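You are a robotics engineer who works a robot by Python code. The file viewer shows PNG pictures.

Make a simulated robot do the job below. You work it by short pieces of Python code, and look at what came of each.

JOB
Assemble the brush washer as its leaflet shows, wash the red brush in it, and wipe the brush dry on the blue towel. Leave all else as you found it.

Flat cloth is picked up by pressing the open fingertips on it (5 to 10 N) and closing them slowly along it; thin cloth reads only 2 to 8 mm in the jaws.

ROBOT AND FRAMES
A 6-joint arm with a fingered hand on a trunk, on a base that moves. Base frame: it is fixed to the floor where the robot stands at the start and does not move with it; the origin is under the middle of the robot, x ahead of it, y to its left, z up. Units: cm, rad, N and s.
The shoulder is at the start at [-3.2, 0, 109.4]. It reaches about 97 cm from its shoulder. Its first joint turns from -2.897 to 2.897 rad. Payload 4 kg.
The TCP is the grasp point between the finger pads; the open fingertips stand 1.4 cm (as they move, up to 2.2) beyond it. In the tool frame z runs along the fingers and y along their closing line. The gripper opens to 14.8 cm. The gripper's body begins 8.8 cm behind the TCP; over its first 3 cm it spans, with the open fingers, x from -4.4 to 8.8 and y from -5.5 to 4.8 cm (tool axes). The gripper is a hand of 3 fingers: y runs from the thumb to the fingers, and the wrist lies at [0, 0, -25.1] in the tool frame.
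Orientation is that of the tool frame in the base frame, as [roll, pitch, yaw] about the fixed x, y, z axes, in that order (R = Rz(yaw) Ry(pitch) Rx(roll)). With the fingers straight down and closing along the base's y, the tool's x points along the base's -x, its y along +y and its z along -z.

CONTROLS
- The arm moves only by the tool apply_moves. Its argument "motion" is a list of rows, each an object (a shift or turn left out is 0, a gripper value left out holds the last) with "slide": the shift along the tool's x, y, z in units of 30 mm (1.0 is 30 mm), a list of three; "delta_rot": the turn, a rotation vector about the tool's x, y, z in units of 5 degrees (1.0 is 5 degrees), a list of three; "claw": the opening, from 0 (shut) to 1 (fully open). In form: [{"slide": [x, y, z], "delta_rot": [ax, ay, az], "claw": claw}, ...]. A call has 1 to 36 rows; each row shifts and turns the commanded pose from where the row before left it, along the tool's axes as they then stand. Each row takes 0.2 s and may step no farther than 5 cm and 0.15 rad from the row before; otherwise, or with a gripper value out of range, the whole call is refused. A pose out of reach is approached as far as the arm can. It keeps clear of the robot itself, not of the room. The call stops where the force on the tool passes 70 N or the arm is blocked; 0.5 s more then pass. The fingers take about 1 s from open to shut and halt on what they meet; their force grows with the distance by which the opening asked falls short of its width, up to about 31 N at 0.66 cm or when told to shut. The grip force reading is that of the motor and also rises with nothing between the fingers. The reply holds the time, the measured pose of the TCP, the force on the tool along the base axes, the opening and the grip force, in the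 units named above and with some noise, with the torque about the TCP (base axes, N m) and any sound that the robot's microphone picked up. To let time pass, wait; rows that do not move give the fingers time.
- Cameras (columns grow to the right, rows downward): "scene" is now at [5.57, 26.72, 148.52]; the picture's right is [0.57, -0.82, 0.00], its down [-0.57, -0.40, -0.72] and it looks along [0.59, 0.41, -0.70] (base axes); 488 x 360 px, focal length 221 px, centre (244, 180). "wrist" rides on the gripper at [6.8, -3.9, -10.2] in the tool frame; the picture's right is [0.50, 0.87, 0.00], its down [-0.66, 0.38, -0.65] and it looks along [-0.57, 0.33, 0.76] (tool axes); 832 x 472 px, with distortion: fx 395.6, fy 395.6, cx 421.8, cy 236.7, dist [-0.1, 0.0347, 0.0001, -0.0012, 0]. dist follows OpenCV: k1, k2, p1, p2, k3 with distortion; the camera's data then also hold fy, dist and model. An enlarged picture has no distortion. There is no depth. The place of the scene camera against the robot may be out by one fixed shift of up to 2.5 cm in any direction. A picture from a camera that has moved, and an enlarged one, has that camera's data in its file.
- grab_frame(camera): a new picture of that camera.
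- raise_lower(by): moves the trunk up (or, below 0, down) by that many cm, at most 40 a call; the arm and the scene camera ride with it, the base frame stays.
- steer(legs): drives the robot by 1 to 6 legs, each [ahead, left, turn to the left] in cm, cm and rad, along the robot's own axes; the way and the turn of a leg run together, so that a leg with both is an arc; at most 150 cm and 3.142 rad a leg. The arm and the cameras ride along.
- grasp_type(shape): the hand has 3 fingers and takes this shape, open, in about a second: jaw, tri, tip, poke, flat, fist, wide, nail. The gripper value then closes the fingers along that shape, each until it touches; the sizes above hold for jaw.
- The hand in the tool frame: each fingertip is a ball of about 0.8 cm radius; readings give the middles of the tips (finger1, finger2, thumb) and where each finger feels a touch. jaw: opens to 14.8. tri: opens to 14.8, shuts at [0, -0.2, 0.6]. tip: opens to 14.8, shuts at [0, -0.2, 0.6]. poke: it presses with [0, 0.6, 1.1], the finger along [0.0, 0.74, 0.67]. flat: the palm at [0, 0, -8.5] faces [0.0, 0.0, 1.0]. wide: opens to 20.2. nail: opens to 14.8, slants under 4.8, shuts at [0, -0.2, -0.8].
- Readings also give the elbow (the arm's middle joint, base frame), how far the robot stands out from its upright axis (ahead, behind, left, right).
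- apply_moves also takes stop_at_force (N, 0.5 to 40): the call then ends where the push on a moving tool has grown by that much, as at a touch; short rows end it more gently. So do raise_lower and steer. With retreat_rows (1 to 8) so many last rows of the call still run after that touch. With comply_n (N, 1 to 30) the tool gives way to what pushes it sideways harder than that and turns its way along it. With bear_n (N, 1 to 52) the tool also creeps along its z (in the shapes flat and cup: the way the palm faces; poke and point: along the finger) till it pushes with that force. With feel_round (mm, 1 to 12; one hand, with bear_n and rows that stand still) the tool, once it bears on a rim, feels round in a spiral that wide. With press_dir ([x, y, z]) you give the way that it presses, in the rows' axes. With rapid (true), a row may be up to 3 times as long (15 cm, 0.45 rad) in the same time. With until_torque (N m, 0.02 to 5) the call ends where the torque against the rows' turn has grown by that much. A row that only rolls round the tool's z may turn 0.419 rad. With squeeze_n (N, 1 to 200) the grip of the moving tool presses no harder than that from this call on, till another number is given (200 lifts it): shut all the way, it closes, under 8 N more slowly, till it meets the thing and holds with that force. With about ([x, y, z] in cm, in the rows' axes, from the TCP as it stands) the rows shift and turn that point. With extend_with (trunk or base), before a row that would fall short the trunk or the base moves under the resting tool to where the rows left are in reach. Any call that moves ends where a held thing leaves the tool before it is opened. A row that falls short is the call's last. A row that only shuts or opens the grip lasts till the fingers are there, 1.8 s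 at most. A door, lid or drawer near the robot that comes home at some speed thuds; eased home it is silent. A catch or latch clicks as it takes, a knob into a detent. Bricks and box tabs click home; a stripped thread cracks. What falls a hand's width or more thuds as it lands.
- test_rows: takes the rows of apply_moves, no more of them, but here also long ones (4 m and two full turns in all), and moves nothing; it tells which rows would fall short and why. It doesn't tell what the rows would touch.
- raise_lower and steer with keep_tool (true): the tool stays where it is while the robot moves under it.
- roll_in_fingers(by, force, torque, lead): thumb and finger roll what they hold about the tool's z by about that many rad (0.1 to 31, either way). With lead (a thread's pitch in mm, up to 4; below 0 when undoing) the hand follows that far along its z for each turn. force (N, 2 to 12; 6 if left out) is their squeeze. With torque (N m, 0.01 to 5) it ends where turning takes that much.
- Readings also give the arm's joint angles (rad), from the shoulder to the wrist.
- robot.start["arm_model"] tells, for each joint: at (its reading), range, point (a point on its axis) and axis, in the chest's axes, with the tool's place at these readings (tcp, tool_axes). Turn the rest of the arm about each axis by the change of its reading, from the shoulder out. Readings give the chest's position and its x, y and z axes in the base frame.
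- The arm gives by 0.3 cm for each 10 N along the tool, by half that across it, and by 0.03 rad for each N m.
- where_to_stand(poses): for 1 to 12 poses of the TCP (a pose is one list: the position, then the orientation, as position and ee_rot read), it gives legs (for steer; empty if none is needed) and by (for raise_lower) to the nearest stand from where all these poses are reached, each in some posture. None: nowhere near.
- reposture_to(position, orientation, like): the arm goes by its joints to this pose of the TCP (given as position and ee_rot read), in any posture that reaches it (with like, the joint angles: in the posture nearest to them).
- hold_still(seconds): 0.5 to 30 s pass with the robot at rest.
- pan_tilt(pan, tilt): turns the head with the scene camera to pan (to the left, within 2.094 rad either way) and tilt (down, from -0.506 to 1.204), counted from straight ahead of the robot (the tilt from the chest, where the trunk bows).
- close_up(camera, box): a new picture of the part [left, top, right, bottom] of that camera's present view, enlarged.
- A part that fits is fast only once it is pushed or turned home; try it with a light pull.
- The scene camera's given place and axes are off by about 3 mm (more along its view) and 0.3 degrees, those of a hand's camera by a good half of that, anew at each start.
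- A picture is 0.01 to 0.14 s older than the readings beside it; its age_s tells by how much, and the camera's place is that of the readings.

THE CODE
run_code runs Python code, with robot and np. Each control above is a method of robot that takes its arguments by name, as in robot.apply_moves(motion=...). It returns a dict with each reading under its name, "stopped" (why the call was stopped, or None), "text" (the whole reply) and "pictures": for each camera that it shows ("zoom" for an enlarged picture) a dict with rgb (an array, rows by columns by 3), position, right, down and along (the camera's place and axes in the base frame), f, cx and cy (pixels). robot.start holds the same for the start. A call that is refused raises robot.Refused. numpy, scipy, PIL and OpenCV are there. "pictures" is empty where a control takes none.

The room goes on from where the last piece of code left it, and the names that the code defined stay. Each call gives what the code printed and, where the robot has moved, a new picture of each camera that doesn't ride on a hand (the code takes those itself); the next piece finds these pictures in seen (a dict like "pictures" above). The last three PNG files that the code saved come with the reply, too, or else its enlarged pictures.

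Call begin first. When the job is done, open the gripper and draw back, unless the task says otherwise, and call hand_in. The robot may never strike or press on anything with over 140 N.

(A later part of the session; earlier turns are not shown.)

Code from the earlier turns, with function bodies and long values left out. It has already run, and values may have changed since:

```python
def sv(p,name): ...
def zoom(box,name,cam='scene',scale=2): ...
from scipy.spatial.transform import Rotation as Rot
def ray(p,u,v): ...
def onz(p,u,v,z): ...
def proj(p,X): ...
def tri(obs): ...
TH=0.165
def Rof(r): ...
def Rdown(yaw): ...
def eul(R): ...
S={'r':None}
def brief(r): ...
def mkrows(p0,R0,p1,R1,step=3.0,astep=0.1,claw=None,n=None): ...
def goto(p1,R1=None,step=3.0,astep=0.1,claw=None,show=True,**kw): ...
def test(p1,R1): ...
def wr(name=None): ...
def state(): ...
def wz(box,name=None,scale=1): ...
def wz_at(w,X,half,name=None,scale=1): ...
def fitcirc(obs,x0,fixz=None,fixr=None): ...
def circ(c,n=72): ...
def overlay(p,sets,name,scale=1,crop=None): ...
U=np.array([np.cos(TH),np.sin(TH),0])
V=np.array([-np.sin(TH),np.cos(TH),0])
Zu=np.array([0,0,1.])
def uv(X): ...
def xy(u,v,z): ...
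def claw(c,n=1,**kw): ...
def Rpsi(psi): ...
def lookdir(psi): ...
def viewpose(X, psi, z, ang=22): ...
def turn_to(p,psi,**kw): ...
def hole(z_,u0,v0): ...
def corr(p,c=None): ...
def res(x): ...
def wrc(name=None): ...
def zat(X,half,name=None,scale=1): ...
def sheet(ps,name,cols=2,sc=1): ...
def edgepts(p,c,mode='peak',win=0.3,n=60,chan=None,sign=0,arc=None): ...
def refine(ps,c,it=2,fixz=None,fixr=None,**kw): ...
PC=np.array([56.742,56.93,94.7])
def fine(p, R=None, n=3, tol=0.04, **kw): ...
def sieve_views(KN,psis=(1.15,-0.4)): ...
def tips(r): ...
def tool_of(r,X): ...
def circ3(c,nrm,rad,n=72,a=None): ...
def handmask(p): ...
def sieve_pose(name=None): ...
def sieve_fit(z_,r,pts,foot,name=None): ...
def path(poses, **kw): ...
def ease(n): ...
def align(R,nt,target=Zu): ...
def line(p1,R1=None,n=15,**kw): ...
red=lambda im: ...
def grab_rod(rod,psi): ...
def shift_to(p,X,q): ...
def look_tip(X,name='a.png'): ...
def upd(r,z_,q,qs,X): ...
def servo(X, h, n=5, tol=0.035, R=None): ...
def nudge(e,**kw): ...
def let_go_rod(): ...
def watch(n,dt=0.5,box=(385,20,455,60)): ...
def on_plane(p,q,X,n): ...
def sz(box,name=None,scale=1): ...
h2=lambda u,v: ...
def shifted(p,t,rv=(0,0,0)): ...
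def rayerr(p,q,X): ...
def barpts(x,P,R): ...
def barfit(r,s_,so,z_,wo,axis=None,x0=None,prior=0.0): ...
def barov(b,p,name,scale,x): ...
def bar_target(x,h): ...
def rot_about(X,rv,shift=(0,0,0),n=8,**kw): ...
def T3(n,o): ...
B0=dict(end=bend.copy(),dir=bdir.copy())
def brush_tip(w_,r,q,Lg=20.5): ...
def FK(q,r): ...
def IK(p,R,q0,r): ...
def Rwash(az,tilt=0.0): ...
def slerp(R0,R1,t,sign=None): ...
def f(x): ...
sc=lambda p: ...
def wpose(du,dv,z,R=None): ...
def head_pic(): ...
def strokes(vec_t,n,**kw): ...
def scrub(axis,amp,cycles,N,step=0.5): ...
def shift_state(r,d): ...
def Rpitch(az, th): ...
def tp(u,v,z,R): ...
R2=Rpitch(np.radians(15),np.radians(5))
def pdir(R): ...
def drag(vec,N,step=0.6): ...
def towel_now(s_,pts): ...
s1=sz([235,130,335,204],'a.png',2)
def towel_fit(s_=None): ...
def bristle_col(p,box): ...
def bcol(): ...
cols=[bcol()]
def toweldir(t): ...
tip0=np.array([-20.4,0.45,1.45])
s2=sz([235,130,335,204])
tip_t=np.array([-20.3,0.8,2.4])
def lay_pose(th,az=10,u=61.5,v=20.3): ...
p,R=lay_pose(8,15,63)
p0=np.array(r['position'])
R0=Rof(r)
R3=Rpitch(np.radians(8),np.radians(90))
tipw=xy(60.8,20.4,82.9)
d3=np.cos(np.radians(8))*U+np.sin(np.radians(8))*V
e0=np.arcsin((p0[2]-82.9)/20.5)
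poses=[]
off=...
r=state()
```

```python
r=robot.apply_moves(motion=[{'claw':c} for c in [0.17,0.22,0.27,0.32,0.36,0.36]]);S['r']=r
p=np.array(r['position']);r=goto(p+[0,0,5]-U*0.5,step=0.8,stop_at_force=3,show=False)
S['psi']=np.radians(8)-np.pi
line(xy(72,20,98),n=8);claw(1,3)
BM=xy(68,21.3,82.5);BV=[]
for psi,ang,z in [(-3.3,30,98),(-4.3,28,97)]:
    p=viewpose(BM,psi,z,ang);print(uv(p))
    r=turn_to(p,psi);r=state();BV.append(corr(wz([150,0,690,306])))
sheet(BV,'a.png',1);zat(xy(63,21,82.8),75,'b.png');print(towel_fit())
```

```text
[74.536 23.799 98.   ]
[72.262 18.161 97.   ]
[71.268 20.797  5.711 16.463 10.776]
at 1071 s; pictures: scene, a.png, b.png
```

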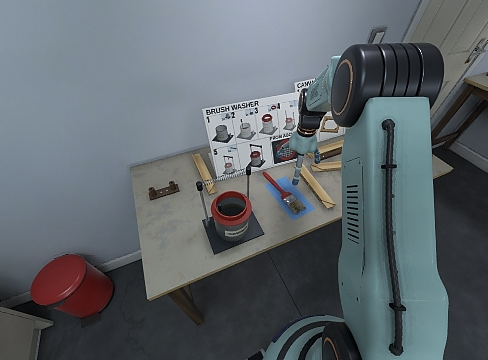

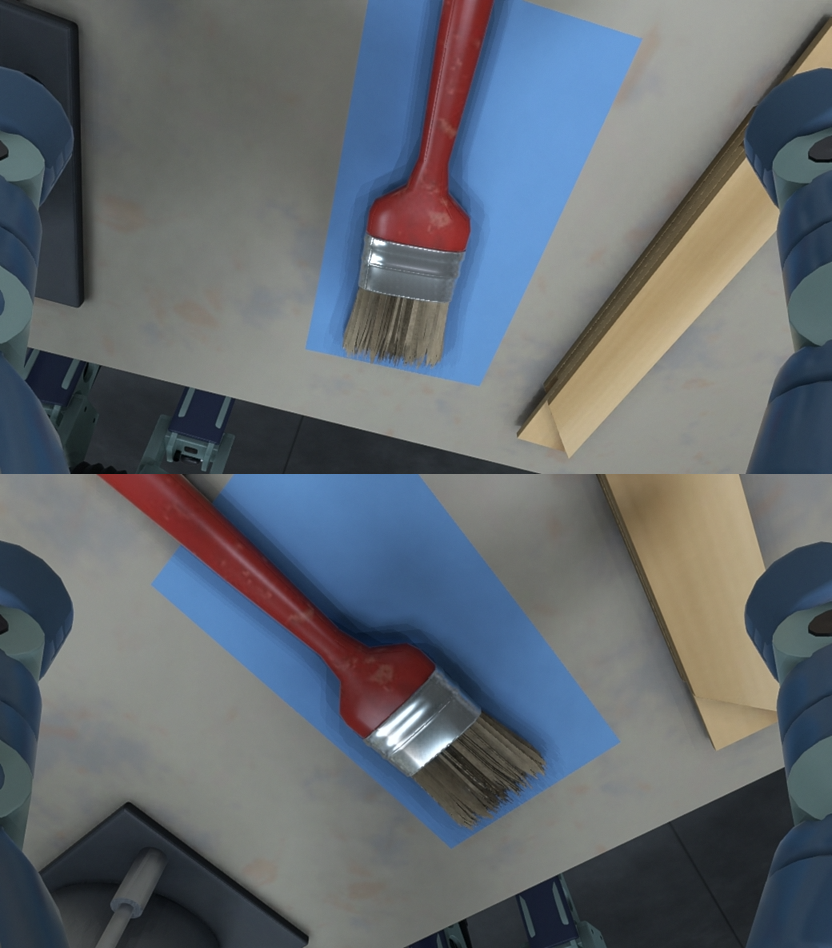

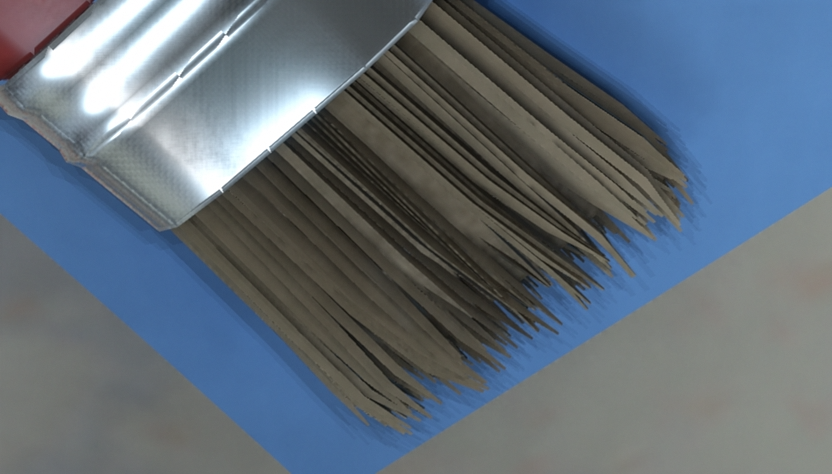

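```python
A,B=BV
fa=T3('ferrule',[(A,369,236),(B,365,740-474)]);fb=T3('ferrule',[(A,465,253),(B,437,669-474)])
ta_=T3('tip',[(A,343,352),(B,468,828-474)]);tb=T3('tip',[(A,440,364),(B,546,767-474)])
n1=onz(A,434,165,82.95);n2=onz(A,468,2,82.85);n3=onz(B,135,480-474,82.8);n4=onz(B,325,640-474,82.95);print(uv(n1),uv(n2),uv(n3),uv(n4))
bd=(n1+n4)/2-(n2+n3)/2;bd[2]=0;bd/=np.linalg.norm(bd);tipc=(ta_+tb)/2;neck=(n1+n4)/2
G=neck+bd*(((tipc-neck)@bd)-14.2);print(uv(G),np.degrees(np.arctan2(-bd[1],-bd[0])-TH))
psiB=np.arctan2(-bd[1],-bd[0])-TH-np.pi;RB=Rpsi(psiB);tg=G+RB@np.array([0,0.7,0])
claw(0.3,3)
turn_to([tg[0],tg[1],92],psiB)
r=goto([tg[0],tg[1],86],RB,step=0.8,stop_at_force=3,show=False)
r=fine([tg[0],tg[1],85.4],RB,n=2,tol=0.1)
r=nudge([0,0,83.8-r['position'][2]],step=0.2,stop_at_force=2.5);r=state();brief(r);print(tool_of(r,G))
wr('a.png')
```

```text
ferrule [68.111 23.969 83.03 ] [0.031 0.031]
ferrule [68.9   19.131 82.878] [0.031 0.031]
tip [60.201 23.089 82.63 ] [0.003 0.003]
tip [61.625 17.581 83.066] [0.057 0.057]
[72.527 22.278 82.95 ] [78.789 23.383 82.85 ] [81.369 23.945 82.8  ] [72.874 22.262 82.95 ]
[74.92  22.689 82.95 ] 10.701607348152494
stopped=None | position=[70.42, 33.91, 83.67] | ee_rot=[-3.136, 0.0, 0.348] | contact_force=[0.1, 0.0, 0.5] | torque=[-0.01, -0.03, -0.01] | finger_gap=4.52 | grip_force=0.1 | joint angles=[0.356, 0.956, 0.0, 1.398, 0.047, 0.716, 0.991]
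   > mean force: [0.34, 0.23, -0.08]
   > stops so far: 1
[ 0.035 -0.81   0.725]
at 1086 s; pictures: scene, a.png
```

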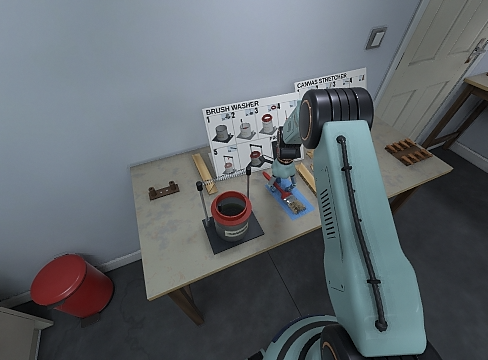

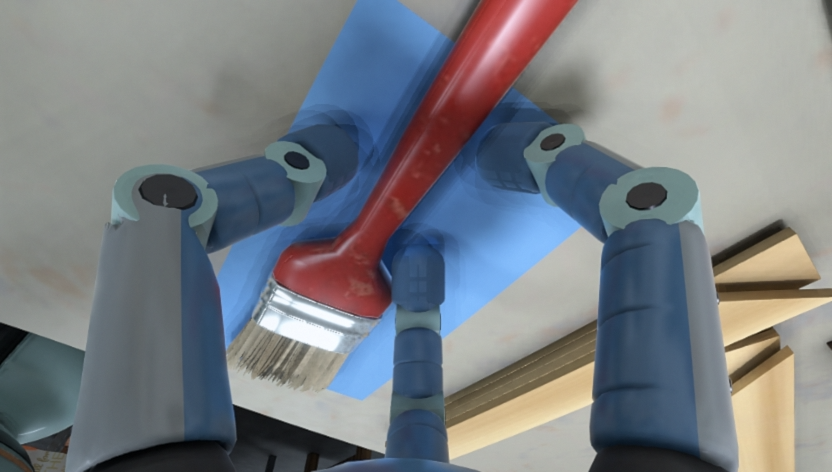

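```python
r=robot.apply_moves(motion=[{'claw':0.0}]*4,squeeze_n=5);tips(r)
r=robot.apply_moves(motion=[{'claw':0.0}]*4,squeeze_n=14);tips(r);S['r']=r;GB=state()
w0=wrc()
r=nudge([0,0,3],step=0.25);r=state();tips(r);brief(r)
w1=wrc();sheet([w0,w1],'a.png',1)
```

```text
tips [[0.47, 0.6, 0.85], [-1.28, 0.79, 0.62], [-0.01, -2.19, 0.64]] gap 1.41 F 4.2 ['touch: [[0.52, -0.15, 0.84], -, [-0.09, -1.59, 0.65]]']
   tips [[0.15, 0.66, 0.58], [-0.79, 0.48, 0.29], [-0.01, -2.03, 0.67]] gap 1.33 F 14.2 ['touch: [[-0.03, 0.18, 0.43], -, [0.09, -1.5, 0.54]]']
   tips [[0.15, 0.66, 0.58], [-0.79, 0.48, 0.29], [-0.01, -2.03, 0.67]] gap 1.33 F 14.0 ['touch: [[0.0, 0.2, 0.5], -, [0.06, -1.48, 0.58]]']
stopped=None | position=[70.38, 34.06, 86.74] | ee_rot=[-3.136, 0.0, 0.348] | contact_force=[0.5, 0.0, -0.8] | torque=[0.05, -0.05, -0.01] | finger_gap=1.33 | grip_force=14.0 | joint angles=[0.358, 0.897, 0.0, 1.414, 0.047, 0.757, 0.993]
   > mean force: [-0.06, 0.05, -0.63]
   > touch: [[0.0, 0.2, 0.5], -, [0.06, -1.48, 0.58]]
   > stops so far: 1
at 1093 s; pictures: scene, a.png
```

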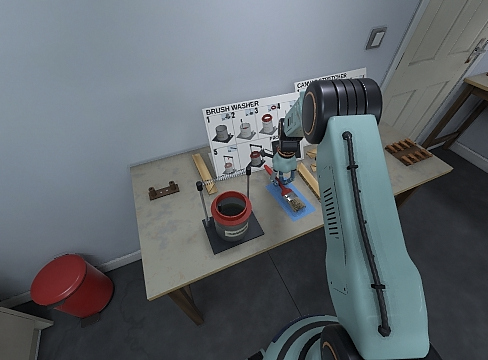

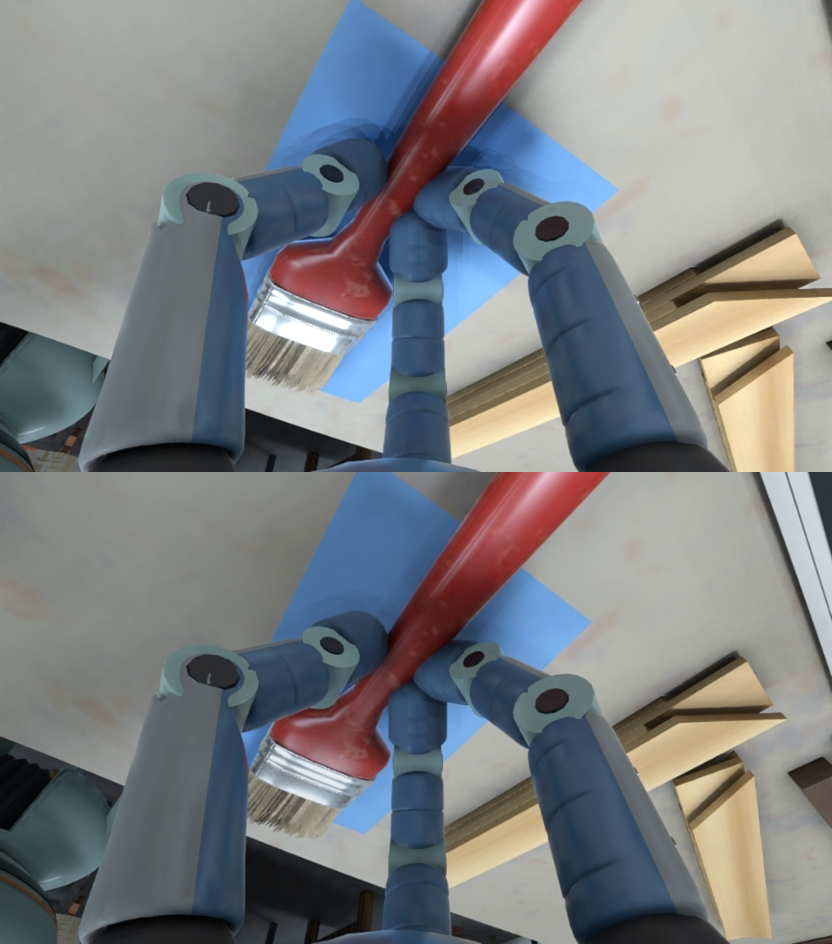

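```python
r=line(xy(70,21,91.5),n=10);r=state();tips(r);w1=wrc()
print(brush_tip(w1,r,(290,358),14.2))
if r['finger_gap']>1.0:
    r=path([(xy(70,21,91.5),Rpsi(psiB+(0.03-psiB)*t)) for t in ease(36)],stop_at_force=3);S['psi']=0.03
r=state();tips(r);w2=wrc();sheet([w1,w2],'a.png',1);sz([225,120,375,231],'b.png',2)
```

```text
tips [[0.15, 0.66, 0.58], [-0.79, 0.48, 0.29], [-0.01, -2.03, 0.67]] gap 1.33 F 14.3 ['touch: [[0.02, 0.2, 0.52], -, [-0.07, -1.45, 0.57]]']
(array([52.181, 27.597, 89.589]), array([-14.122,  -0.29 ,   1.992]))
   tips [[0.25, 0.51, 0.61], [-0.79, 0.48, 0.29], [-0.01, -2.03, 0.67]] gap 1.33 F 13.7 ['touch: [[0.12, 0.23, 0.49], -, [0.0, -1.45, 0.61]]']
at 1104 s; pictures: scene, a.png, b.png
```

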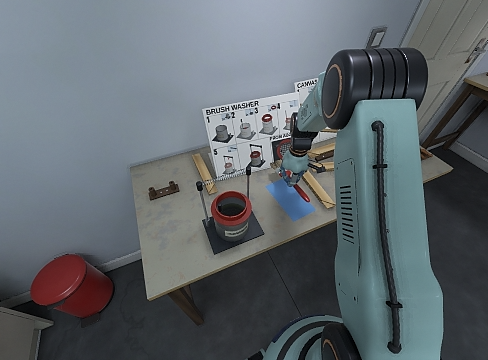

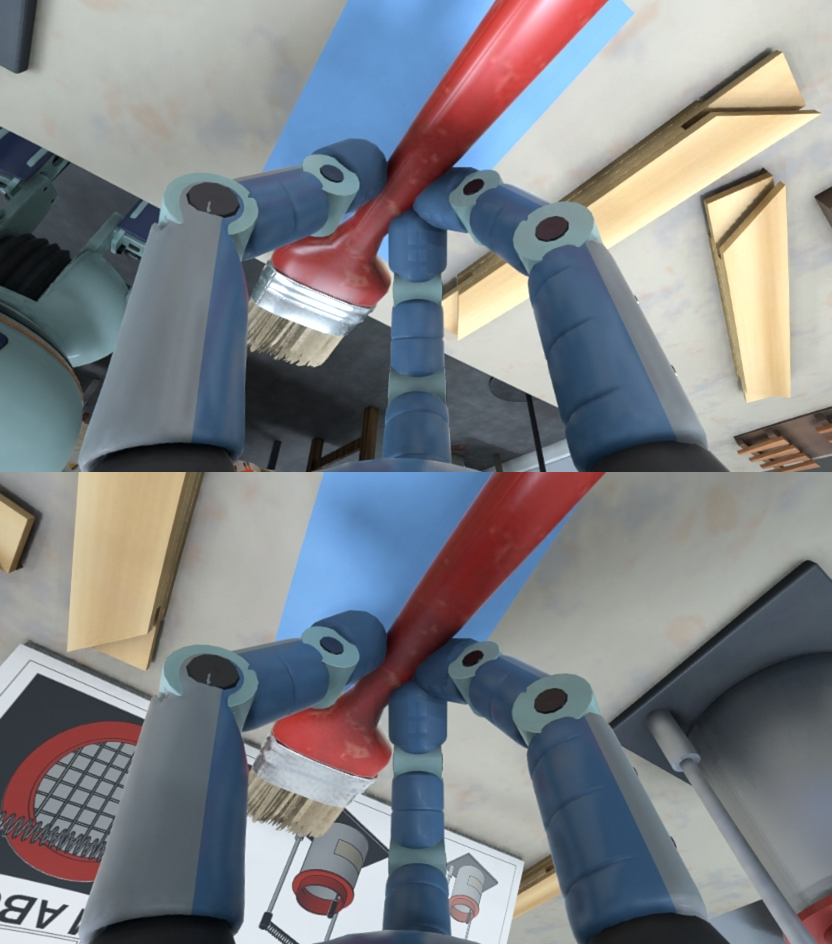

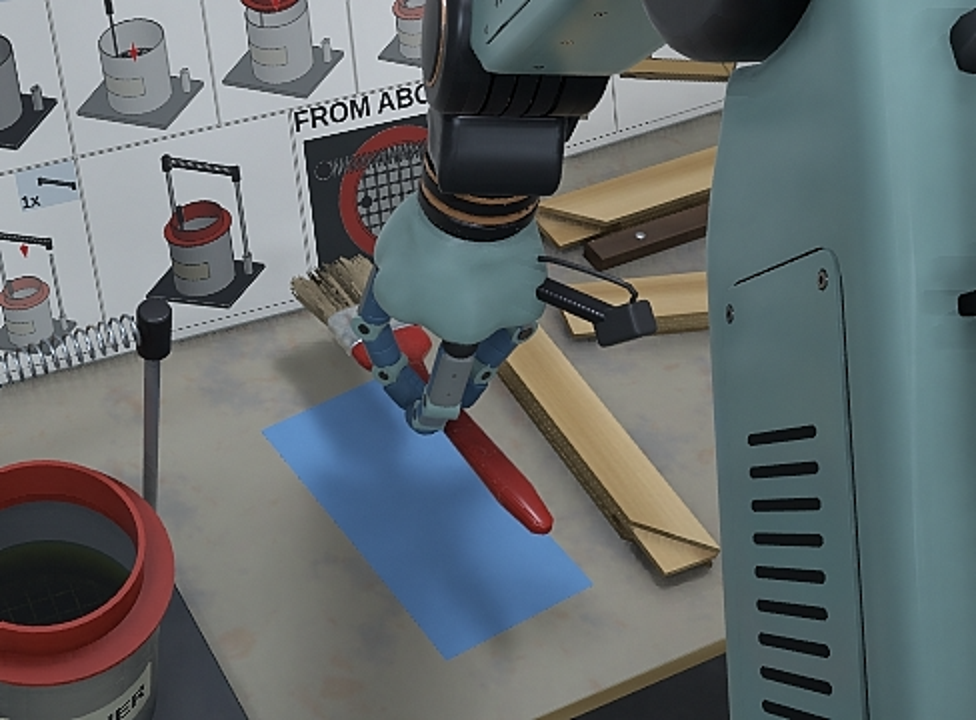

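```python
tip_t=np.array([-14.1,-0.3,2.0]);t=towel_fit();print(t)
azw=0.08;Rf=Rpsi(azw);dW=np.cos(azw)*U+np.sin(azw)*V;Vw=np.cross(Zu,dW)
Rf=Rot.from_rotvec(Vw*np.radians(17)).as_matrix()@Rf;print(uv(Rf@tip_t))
for i in range(2):
    st=xy(76.3,21.2,0)
    line(st+Zu*85-Rf@tip_t,Rf,n=10)
    r=goto(st+Zu*81.7-Rf@tip_t,Rf,step=0.3,stop_at_force=2.5,show=False);r=state();print(r['stopped'],uv(r['position']),r['torque'],[l for l in r['text'].split('\n') if 'mean' in l])
    if i==0: sz([225,120,375,231],'b.png',2)
    r=nudge(-dW*12,step=0.6,stop_at_force=4);print(r['stopped'],uv(r['position']));tips(r)
    if i==0: wr('a.png')
    r=nudge(Zu*3.5,step=0.7);print(towel_fit())
    if r['finger_gap']<1.0: break
```

```text
[72.14  20.086 43.025 18.101  7.245]
[12.882  0.732 -6.035]
None [63.499 20.438 87.68 ] [0.02, -0.05, 0.02] ['mean force: [-0.25, -0.37, -0.43]']
None [51.295 19.348 87.67 ]
   tips [[0.22, 0.65, 0.58], [-0.84, 0.44, 0.34], [-0.01, -2.03, 0.67]] gap 1.34 F 13.9 ['touch: [[0.01, 0.3, 0.46], -, [-0.02, -1.52, 0.63]]']
[70.081 19.6   83.48  10.845  8.703]
None [63.619 20.61  87.65 ] [0.02, -0.05, -0.02] ['mean force: [-0.13, 0.04, -0.13]']
None [51.709 19.704 87.5  ]
   tips [[0.22, 0.65, 0.58], [-0.84, 0.44, 0.34], [-0.01, -2.03, 0.67]] gap 1.34 F 14.5 ['touch: [[-0.04, 0.28, 0.55], -, [-0.01, -1.55, 0.55]]']
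[0. 0. 0. 0. 0.]
at 1131 s; pictures: scene, b.png, a.png
```

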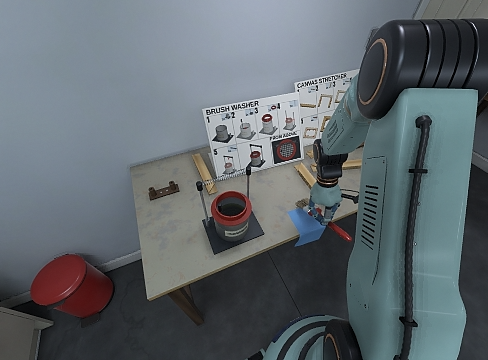

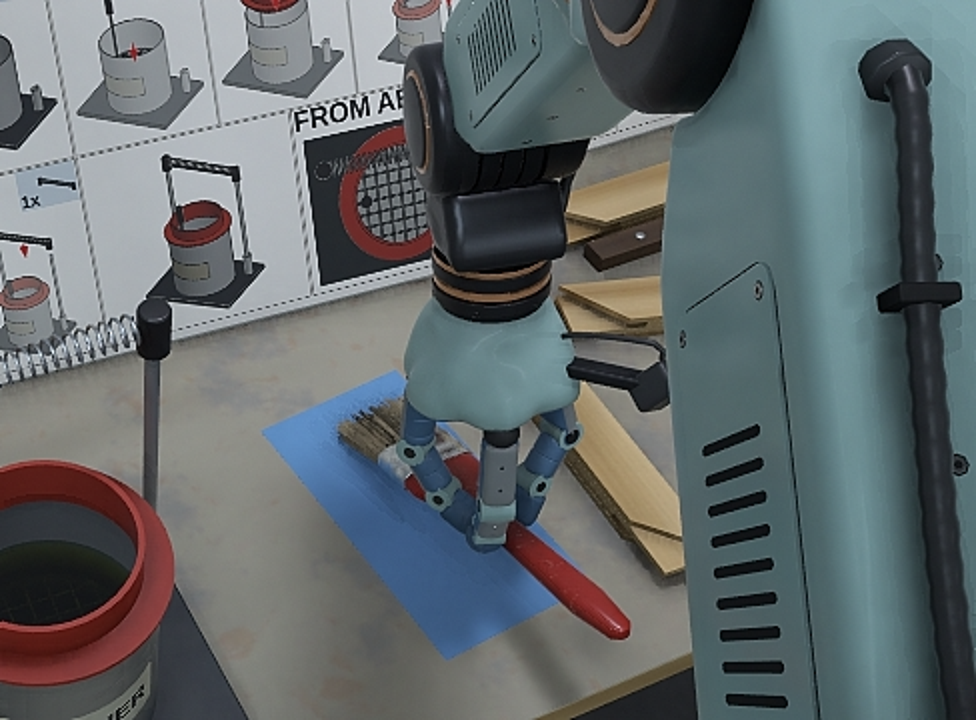

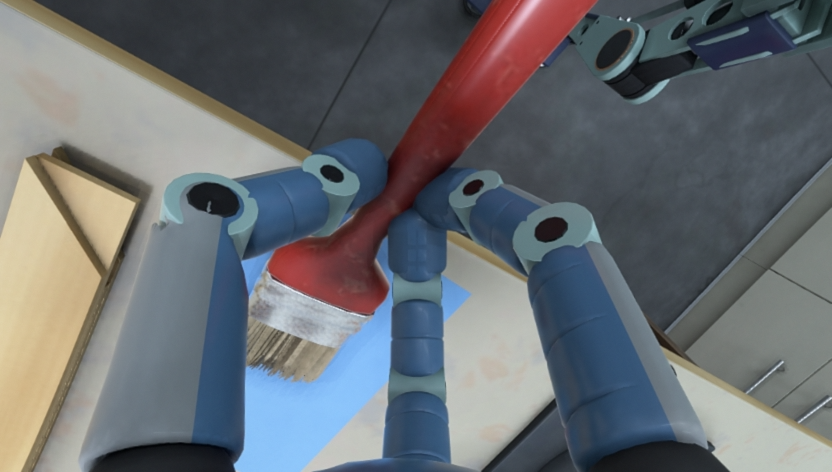

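```python
s_=sz([265,180,365,255],'a.png',2);w_=wrc('b.png');print(S['r']['time_s'])
```

```text
1130.9
at 1131 s; pictures: a.png, b.png
```

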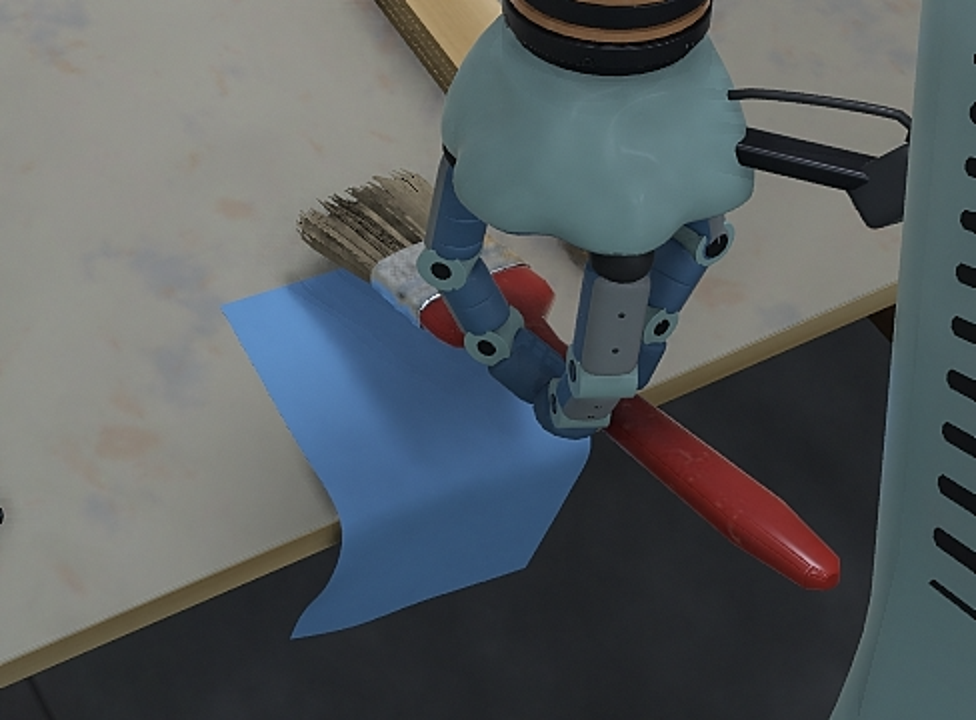

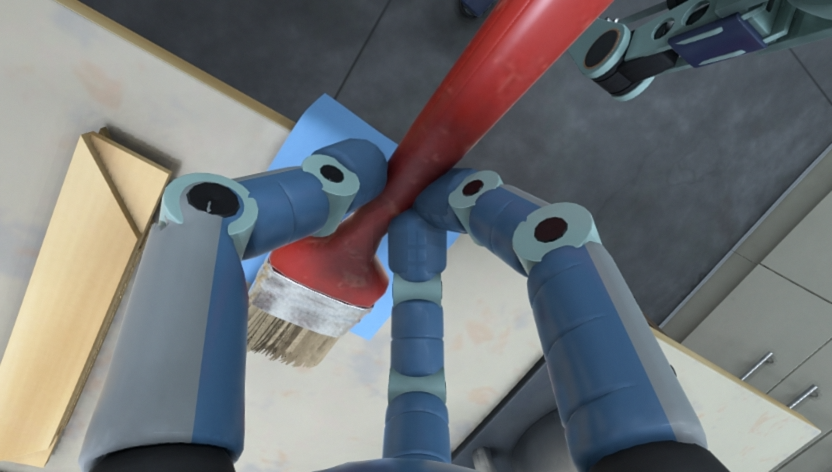

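```python
print(uv(onz(sc(s_),*h2(221,306),81.95)),uv(onz(sc(s_),*h2(343,268),81.95)))
r=robot.hold_still(seconds=0.7);print(r['time_s'])
s2=sz([265,180,365,255],'a.png',2)
```

```text
[63.468 25.004 81.95 ] [63.117 19.486 81.95 ]
1131.7
at 1132 s; pictures: scene, a.png
```

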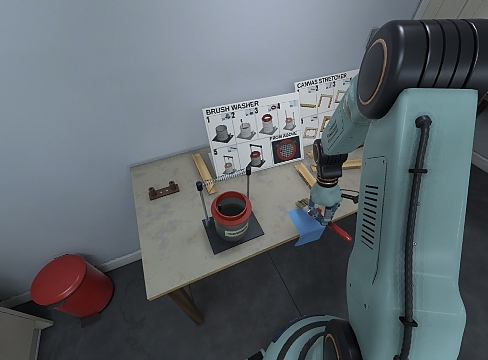

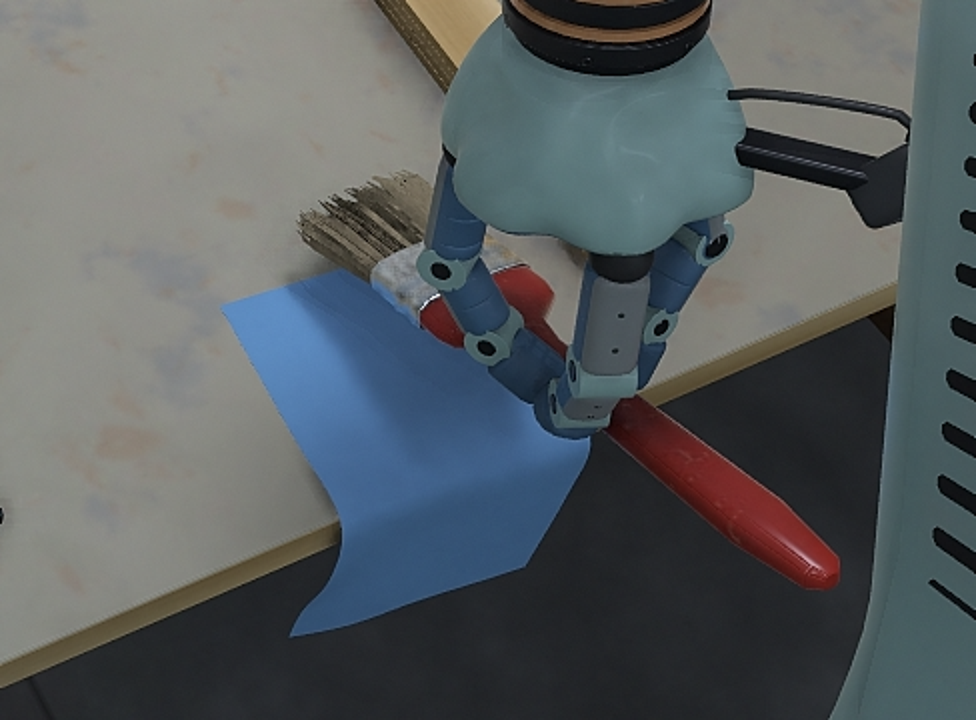

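```python
Gw=B0['end']+B0['dir']*10.9;psi0=np.arctan2(B0['dir'][1],B0['dir'][0])-TH
Rp=Rot.from_rotvec(B0['dir']*np.radians(11)).as_matrix()@Rpsi(psi0);print(uv(-Rp[:,2]*25))
tg=Gw-V*0.3-Rp@np.array([0,-0.7,0.6]);tg[2]=87.5;print(uv(tg))
r=line(tg,Rp,n=14,stop_at_force=3);tips(r)
r=nudge([0,0,-4.2],step=0.3,stop_at_force=2.5);brief(r)
w_=wrc('b.png')
r=robot.apply_moves(motion=[{'claw':c} for c in [0.14,0.19,0.24,0.29,0.29]]);S['r']=r
r=nudge(-Rp[:,2]*7,step=1.2,stop_at_force=3);brief(r)
s2=sz([225,150,365,255],'a.png',2)
```

```text
[-0.618 -4.73  24.541]
[68.957 30.829 87.5  ]
   tips [[0.22, 0.65, 0.58], [-0.84, 0.44, 0.34], [-0.01, -2.03, 0.67]] gap 1.34 F 14.0 ['touch: [[0.05, 0.31, 0.47], -, [0.0, -1.51, 0.57]]']
stopped=stopped in row 15: the force on the tool changed by as much as was asked; the commanded pose now lies on the row's line, as far along as the tool got | position=[63.08, 41.49, 83.9] | ee_rot=[2.949, 0.005, -3.104] | contact_force=[-0.5, 0.1, 0.1] | torque=[-0.03, 0.0, -0.02] | finger_gap=1.32 | grip_force=14.0 | joint angles=[0.33, 0.82, 0.0, 1.735, 0.4, 0.581, -2.119]
   > touch: [[0.04, 0.24, 0.61], -, [-0.05, -1.49, 0.54]]
   > joints allow a turn about the tool's z of: [5.061, -0.873]
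   > stops so far: 1
   > stopped in row 15: the force on the tool changed by as much as was asked; the commanded pose now lies on the row's line, as far along as the tool got
stopped=None | position=[63.07, 40.22, 90.7] | ee_rot=[2.947, 0.003, -3.104] | contact_force=[0.5, 0.2, -0.7] | torque=[0.03, 0.01, 0.0] | finger_gap=4.25 | grip_force=0.1 | joint angles=[0.356, 0.686, 0.0, 1.747, 0.339, 0.705, -2.066]
   > joints allow a turn about the tool's z of: [5.061, -0.873]
   > stops so far: 1
at 1150 s; pictures: scene, b.png, a.png
```

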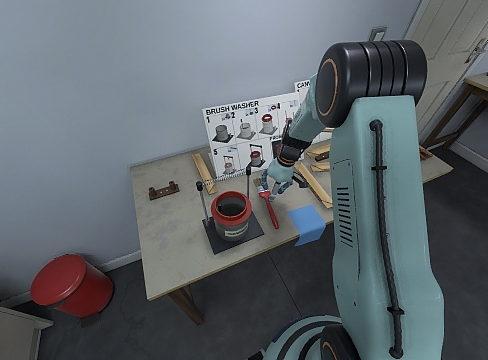

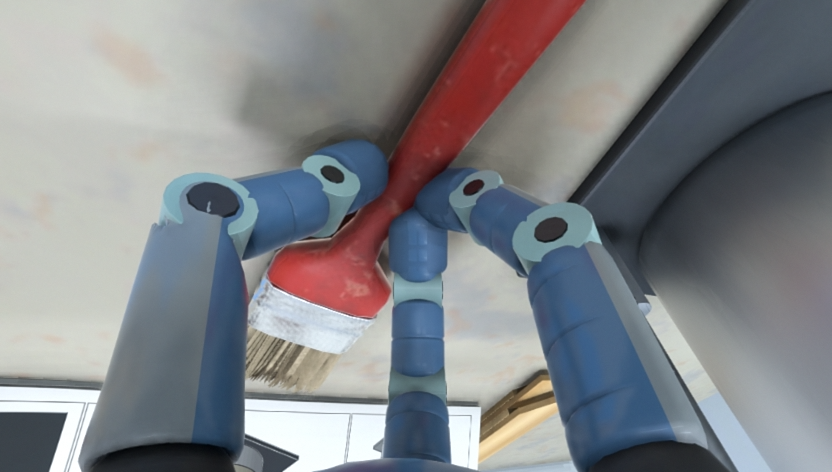

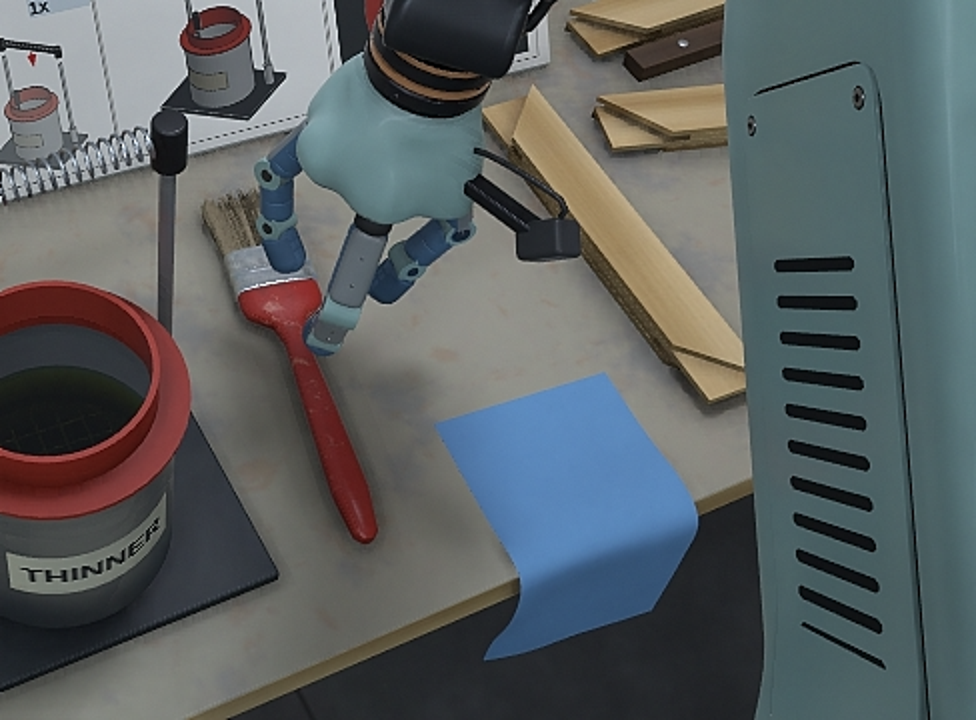

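```python
a=uv(onz(sc(s2),*h2(435,424),81.95));b_=uv(onz(sc(s2),*h2(605,373),81.95));print(a,b_)
fm=(a+b_)/2
S['psi']=-0.13;claw(0.34,2)
RTw=Rpsi(-1.571)
line(xy(fm[0]-3.3,fm[1],89),RTw,n=16);S['psi']=-1.571
r=goto(xy(fm[0]-3.3,fm[1],84.6),RTw,step=1,show=False,stop_at_force=3)
r=nudge([0,0,-1.6],step=0.15,stop_at_force=3);brief(r)
r=robot.apply_moves(motion=[{}]*4,bear_n=3.5);S['r']=r;brief(r)
r=robot.apply_moves(motion=mkrows([0,0,0],RTw,U*6,RTw,step=0.5),bear_n=3.5);S['r']=r;brief(r)
s2=sz([225,150,365,255],'a.png',2);wr('b.png')
```

```text
[63.488 24.96  81.95 ] [62.678 14.125 81.95 ]
stopped=stopped in row 10: the force on the tool changed by as much as was asked; the commanded pose now lies on the row's line, as far along as the tool got | position=[55.84, 29.06, 83.6] | ee_rot=[-3.14, -0.002, 1.734] | contact_force=[-0.1, -0.2, 0.5] | torque=[-0.03, 0.01, 0.0] | finger_gap=5.04 | grip_force=0.0 | joint angles=[0.515, 0.756, 0.0, 1.922, 0.103, 0.401, -0.611]
   > joints allow a turn about the tool's z of: [3.491, -2.269]
   > stops so far: 1
   > stopped in row 10: the force on the tool changed by as much as was asked; the commanded pose now lies on the row's line, as far along as the tool got
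stopped=None | position=[55.87, 29.01, 83.61] | ee_rot=[3.141, 0.0, 1.734] | contact_force=[-0.7, -0.9, 2.5] | torque=[-0.07, -0.08, 0.0] | finger_gap=4.96 | grip_force=0.0 | joint angles=[0.515, 0.756, 0.0, 1.922, 0.101, 0.4, -0.607]
   > mean force: [-0.11, 0.04, 3.11]
   > joints allow a turn about the tool's z of: [3.491, -2.269]
   > stops so far: 1
stopped=None | position=[61.69, 30.1, 83.52] | ee_rot=[-3.14, 0.0, 1.734] | contact_force=[-1.1, 0.0, 3.2] | torque=[-0.09, -0.01, -0.03] | finger_gap=4.98 | grip_force=0.1 | joint angles=[0.457, 0.827, 0.0, 1.723, 0.068, 0.522, -0.518]
   > joints allow a turn about the tool's z of: [3.491, -2.443]
   > stops so far: 1
at 1164 s; pictures: scene, a.png, b.png
```

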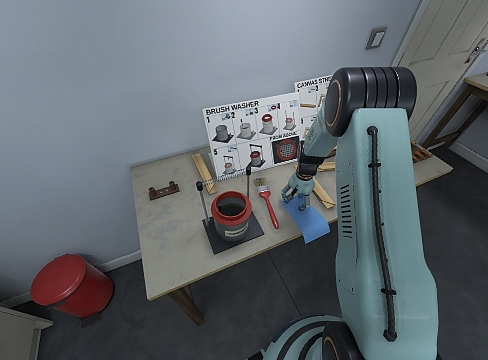

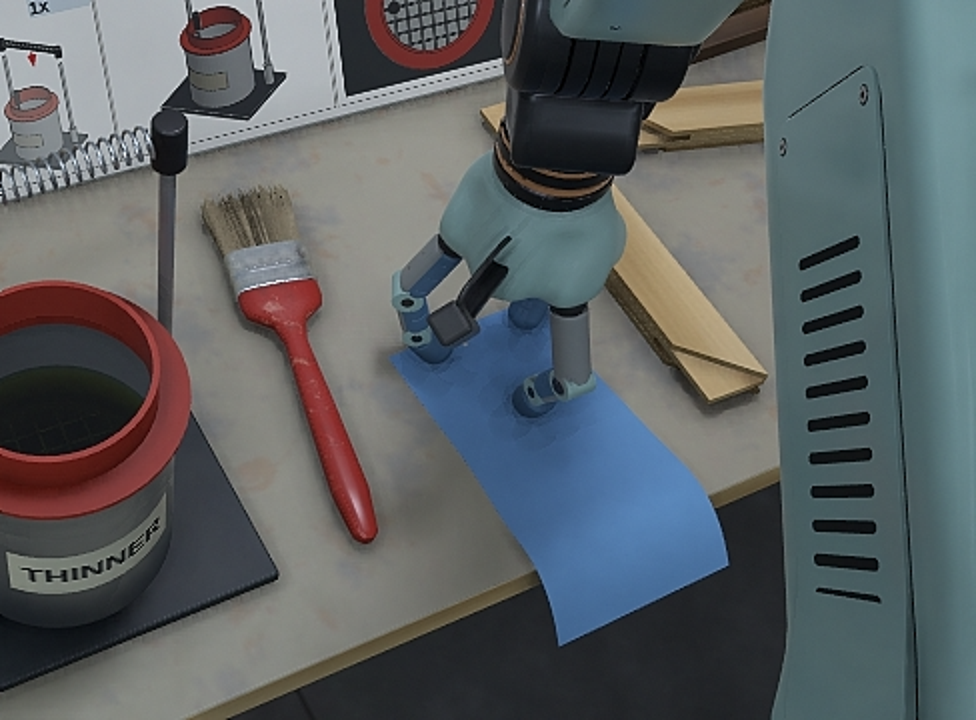

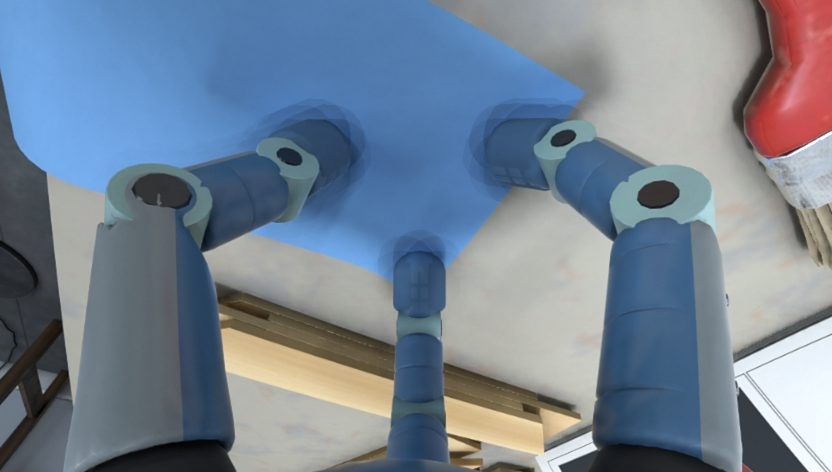

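```python
print(uv(onz(sc(s2),*h2(389,358),81.95)))
r=robot.apply_moves(motion=mkrows([0,0,0],RTw,U*9.6+V*0.2,Rpsi(-1.571-0.1),step=0.5),bear_n=3.5);S['r']=r;brief(r)
r=nudge([0,0,2],step=0.4);r=nudge([0,0,7],step=1.5)
line(xy(60,14,104),Rpsi(-0.6),n=12);S['psi']=-0.6
claw(1,3);state()
w_=wrc('b.png');s2=sz([225,150,365,255],'a.png',2)
```

```text
[68.495 25.106 81.95 ]
stopped=None | position=[71.17, 31.83, 83.54] | ee_rot=[-3.136, -0.001, 1.638] | contact_force=[-0.8, 0.2, 2.0] | torque=[0.0, -0.05, -0.02] | finger_gap=5.04 | grip_force=0.2 | joint angles=[0.386, 0.988, 0.0, 1.332, 0.042, 0.754, -0.321]
   > joints allow a turn about the tool's z of: [3.316, -2.618]
   > stops so far: 1
at 1177 s; pictures: scene, b.png, a.png
```

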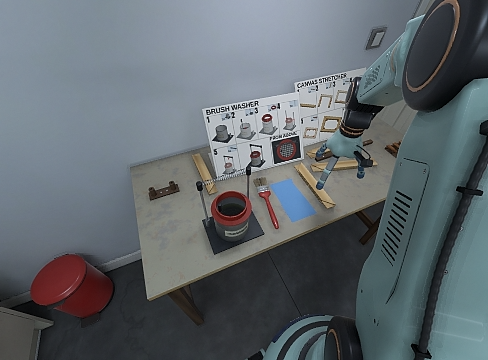

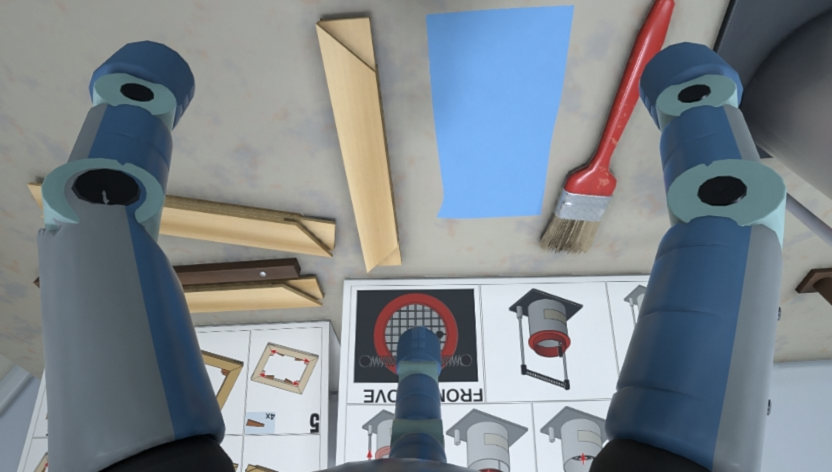

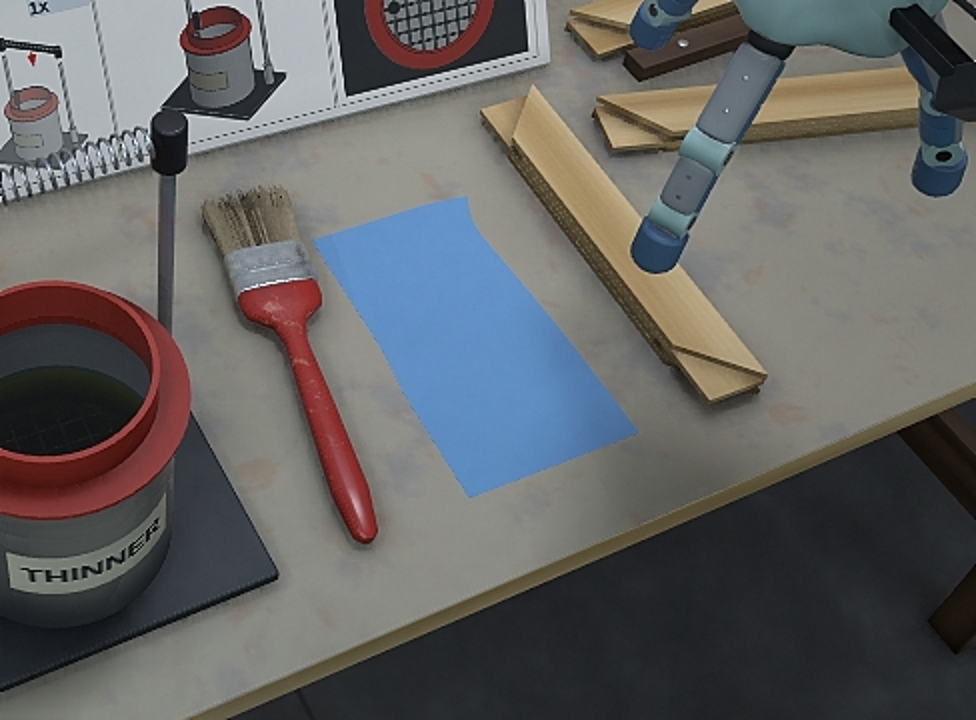

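```python
print('towel',[uv(onz(w_,*q,81.95))[:2] for q in [(426,14),(574,5),(541,215),(438,218)]],'was (58.6,14.5) (58.5,25.3) (78.4,25.5) (78.6,14.6)')
print('brush end',uv(onz(sc(s2),*h2(368,541),82.55)),'tip',uv(onz(w_,565,249,82.9)),'was (58.1,32.0) (82.9,28.7)')
zat(xy(80.5,29,82.9),60,'c.png')
FV=[]
line(xy(56,22,116),n=8)
for psi in [0.6,-0.5,-1.5]:
    turn_to(viewpose(PC+U*1.5,psi,117,29),psi);state();FV.append(corr(wz([190,0,650,300])))
fl,e=refine(FV,[PC[0],PC[1],94.95,6.6],mode='edge',sign=-1,win=0.4,chan=red);print('flange',fl,e)
sheet(FV,'a.png',1)
```

```text
towel [array([58.318, 14.76 ]), array([58.445, 25.731]), array([78.181, 25.233]), array([77.665, 14.479])] was (58.6,14.5) (58.5,25.3) (78.4,25.5) (78.6,14.6)
brush end [58.213 32.213 82.55 ] tip [82.414 28.143 82.9  ] was (58.1,32.0) (82.9,28.7)
flange [56.684 56.834 94.942  6.633] 0.040849729430517276
at 1191 s; pictures: scene, c.png, a.png
```

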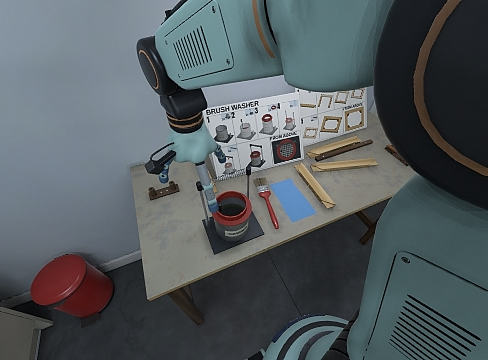

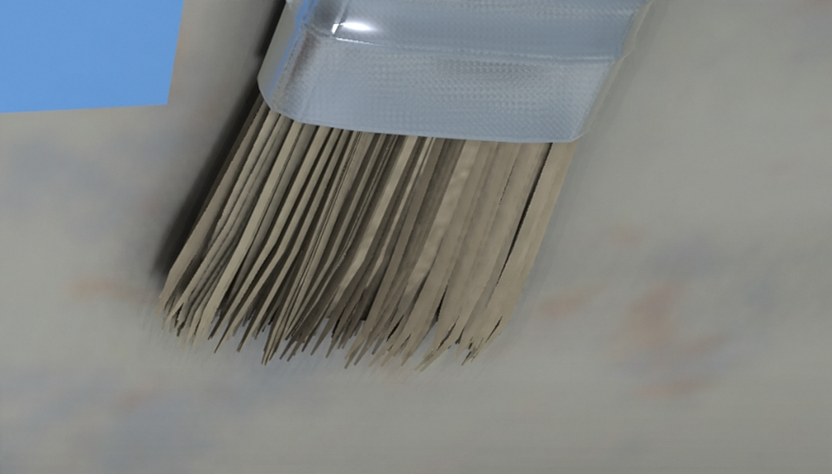

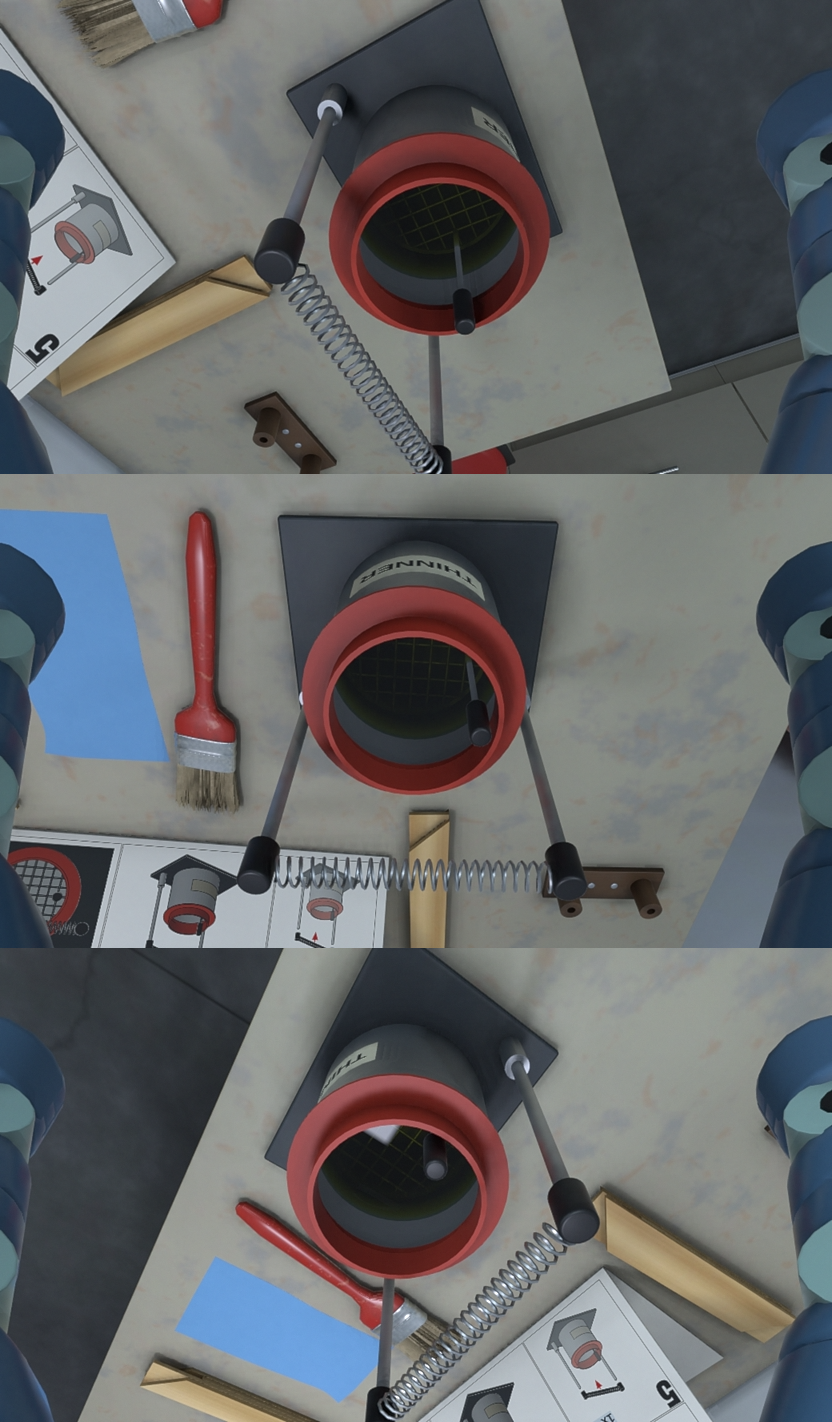

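```python
A,B,C=FV
T3('knob (was 65.4,50.4,98.5)',[(A,464,326),(B,481,738-474),(C,436,1170-948)])
T3('cap R',[(A,274,267),(B,254,881-474)]);T3('cap L',[(B,570,885-474),(C,578,1226-948)])
r=turn_to(xy(50,43,118),0.0)
r=robot.steer(legs=[[-15,0,0]]);print(r['stopped'],r['position'],r['finger_gap'])
robot.pan_tilt(pan=-0.3,tilt=0.8);robot.hold_still(seconds=2)
sz([130,110,330,258],'a.png',2)
```

```text
knob (was 65.4,50.4,98.5) [65.382 50.438 98.581] [0.007 0.018 0.013]
cap R [ 69.304  39.073 106.298] [0.069 0.069]
cap L [ 69.264  54.645 106.138] [0.073 0.073]
None [27.54, 48.27, 117.97] 14.75
at 1200 s; pictures: scene, a.png
```

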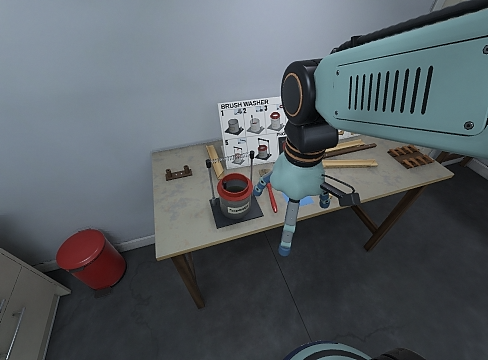

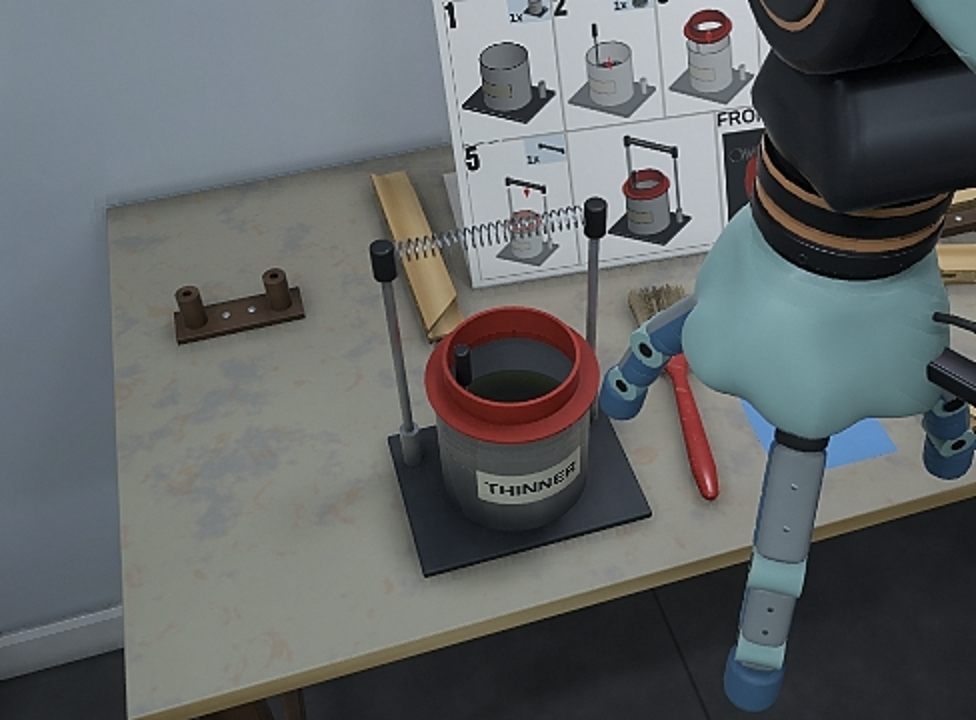

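Request:
hand_in()

```text
Handed in.
```

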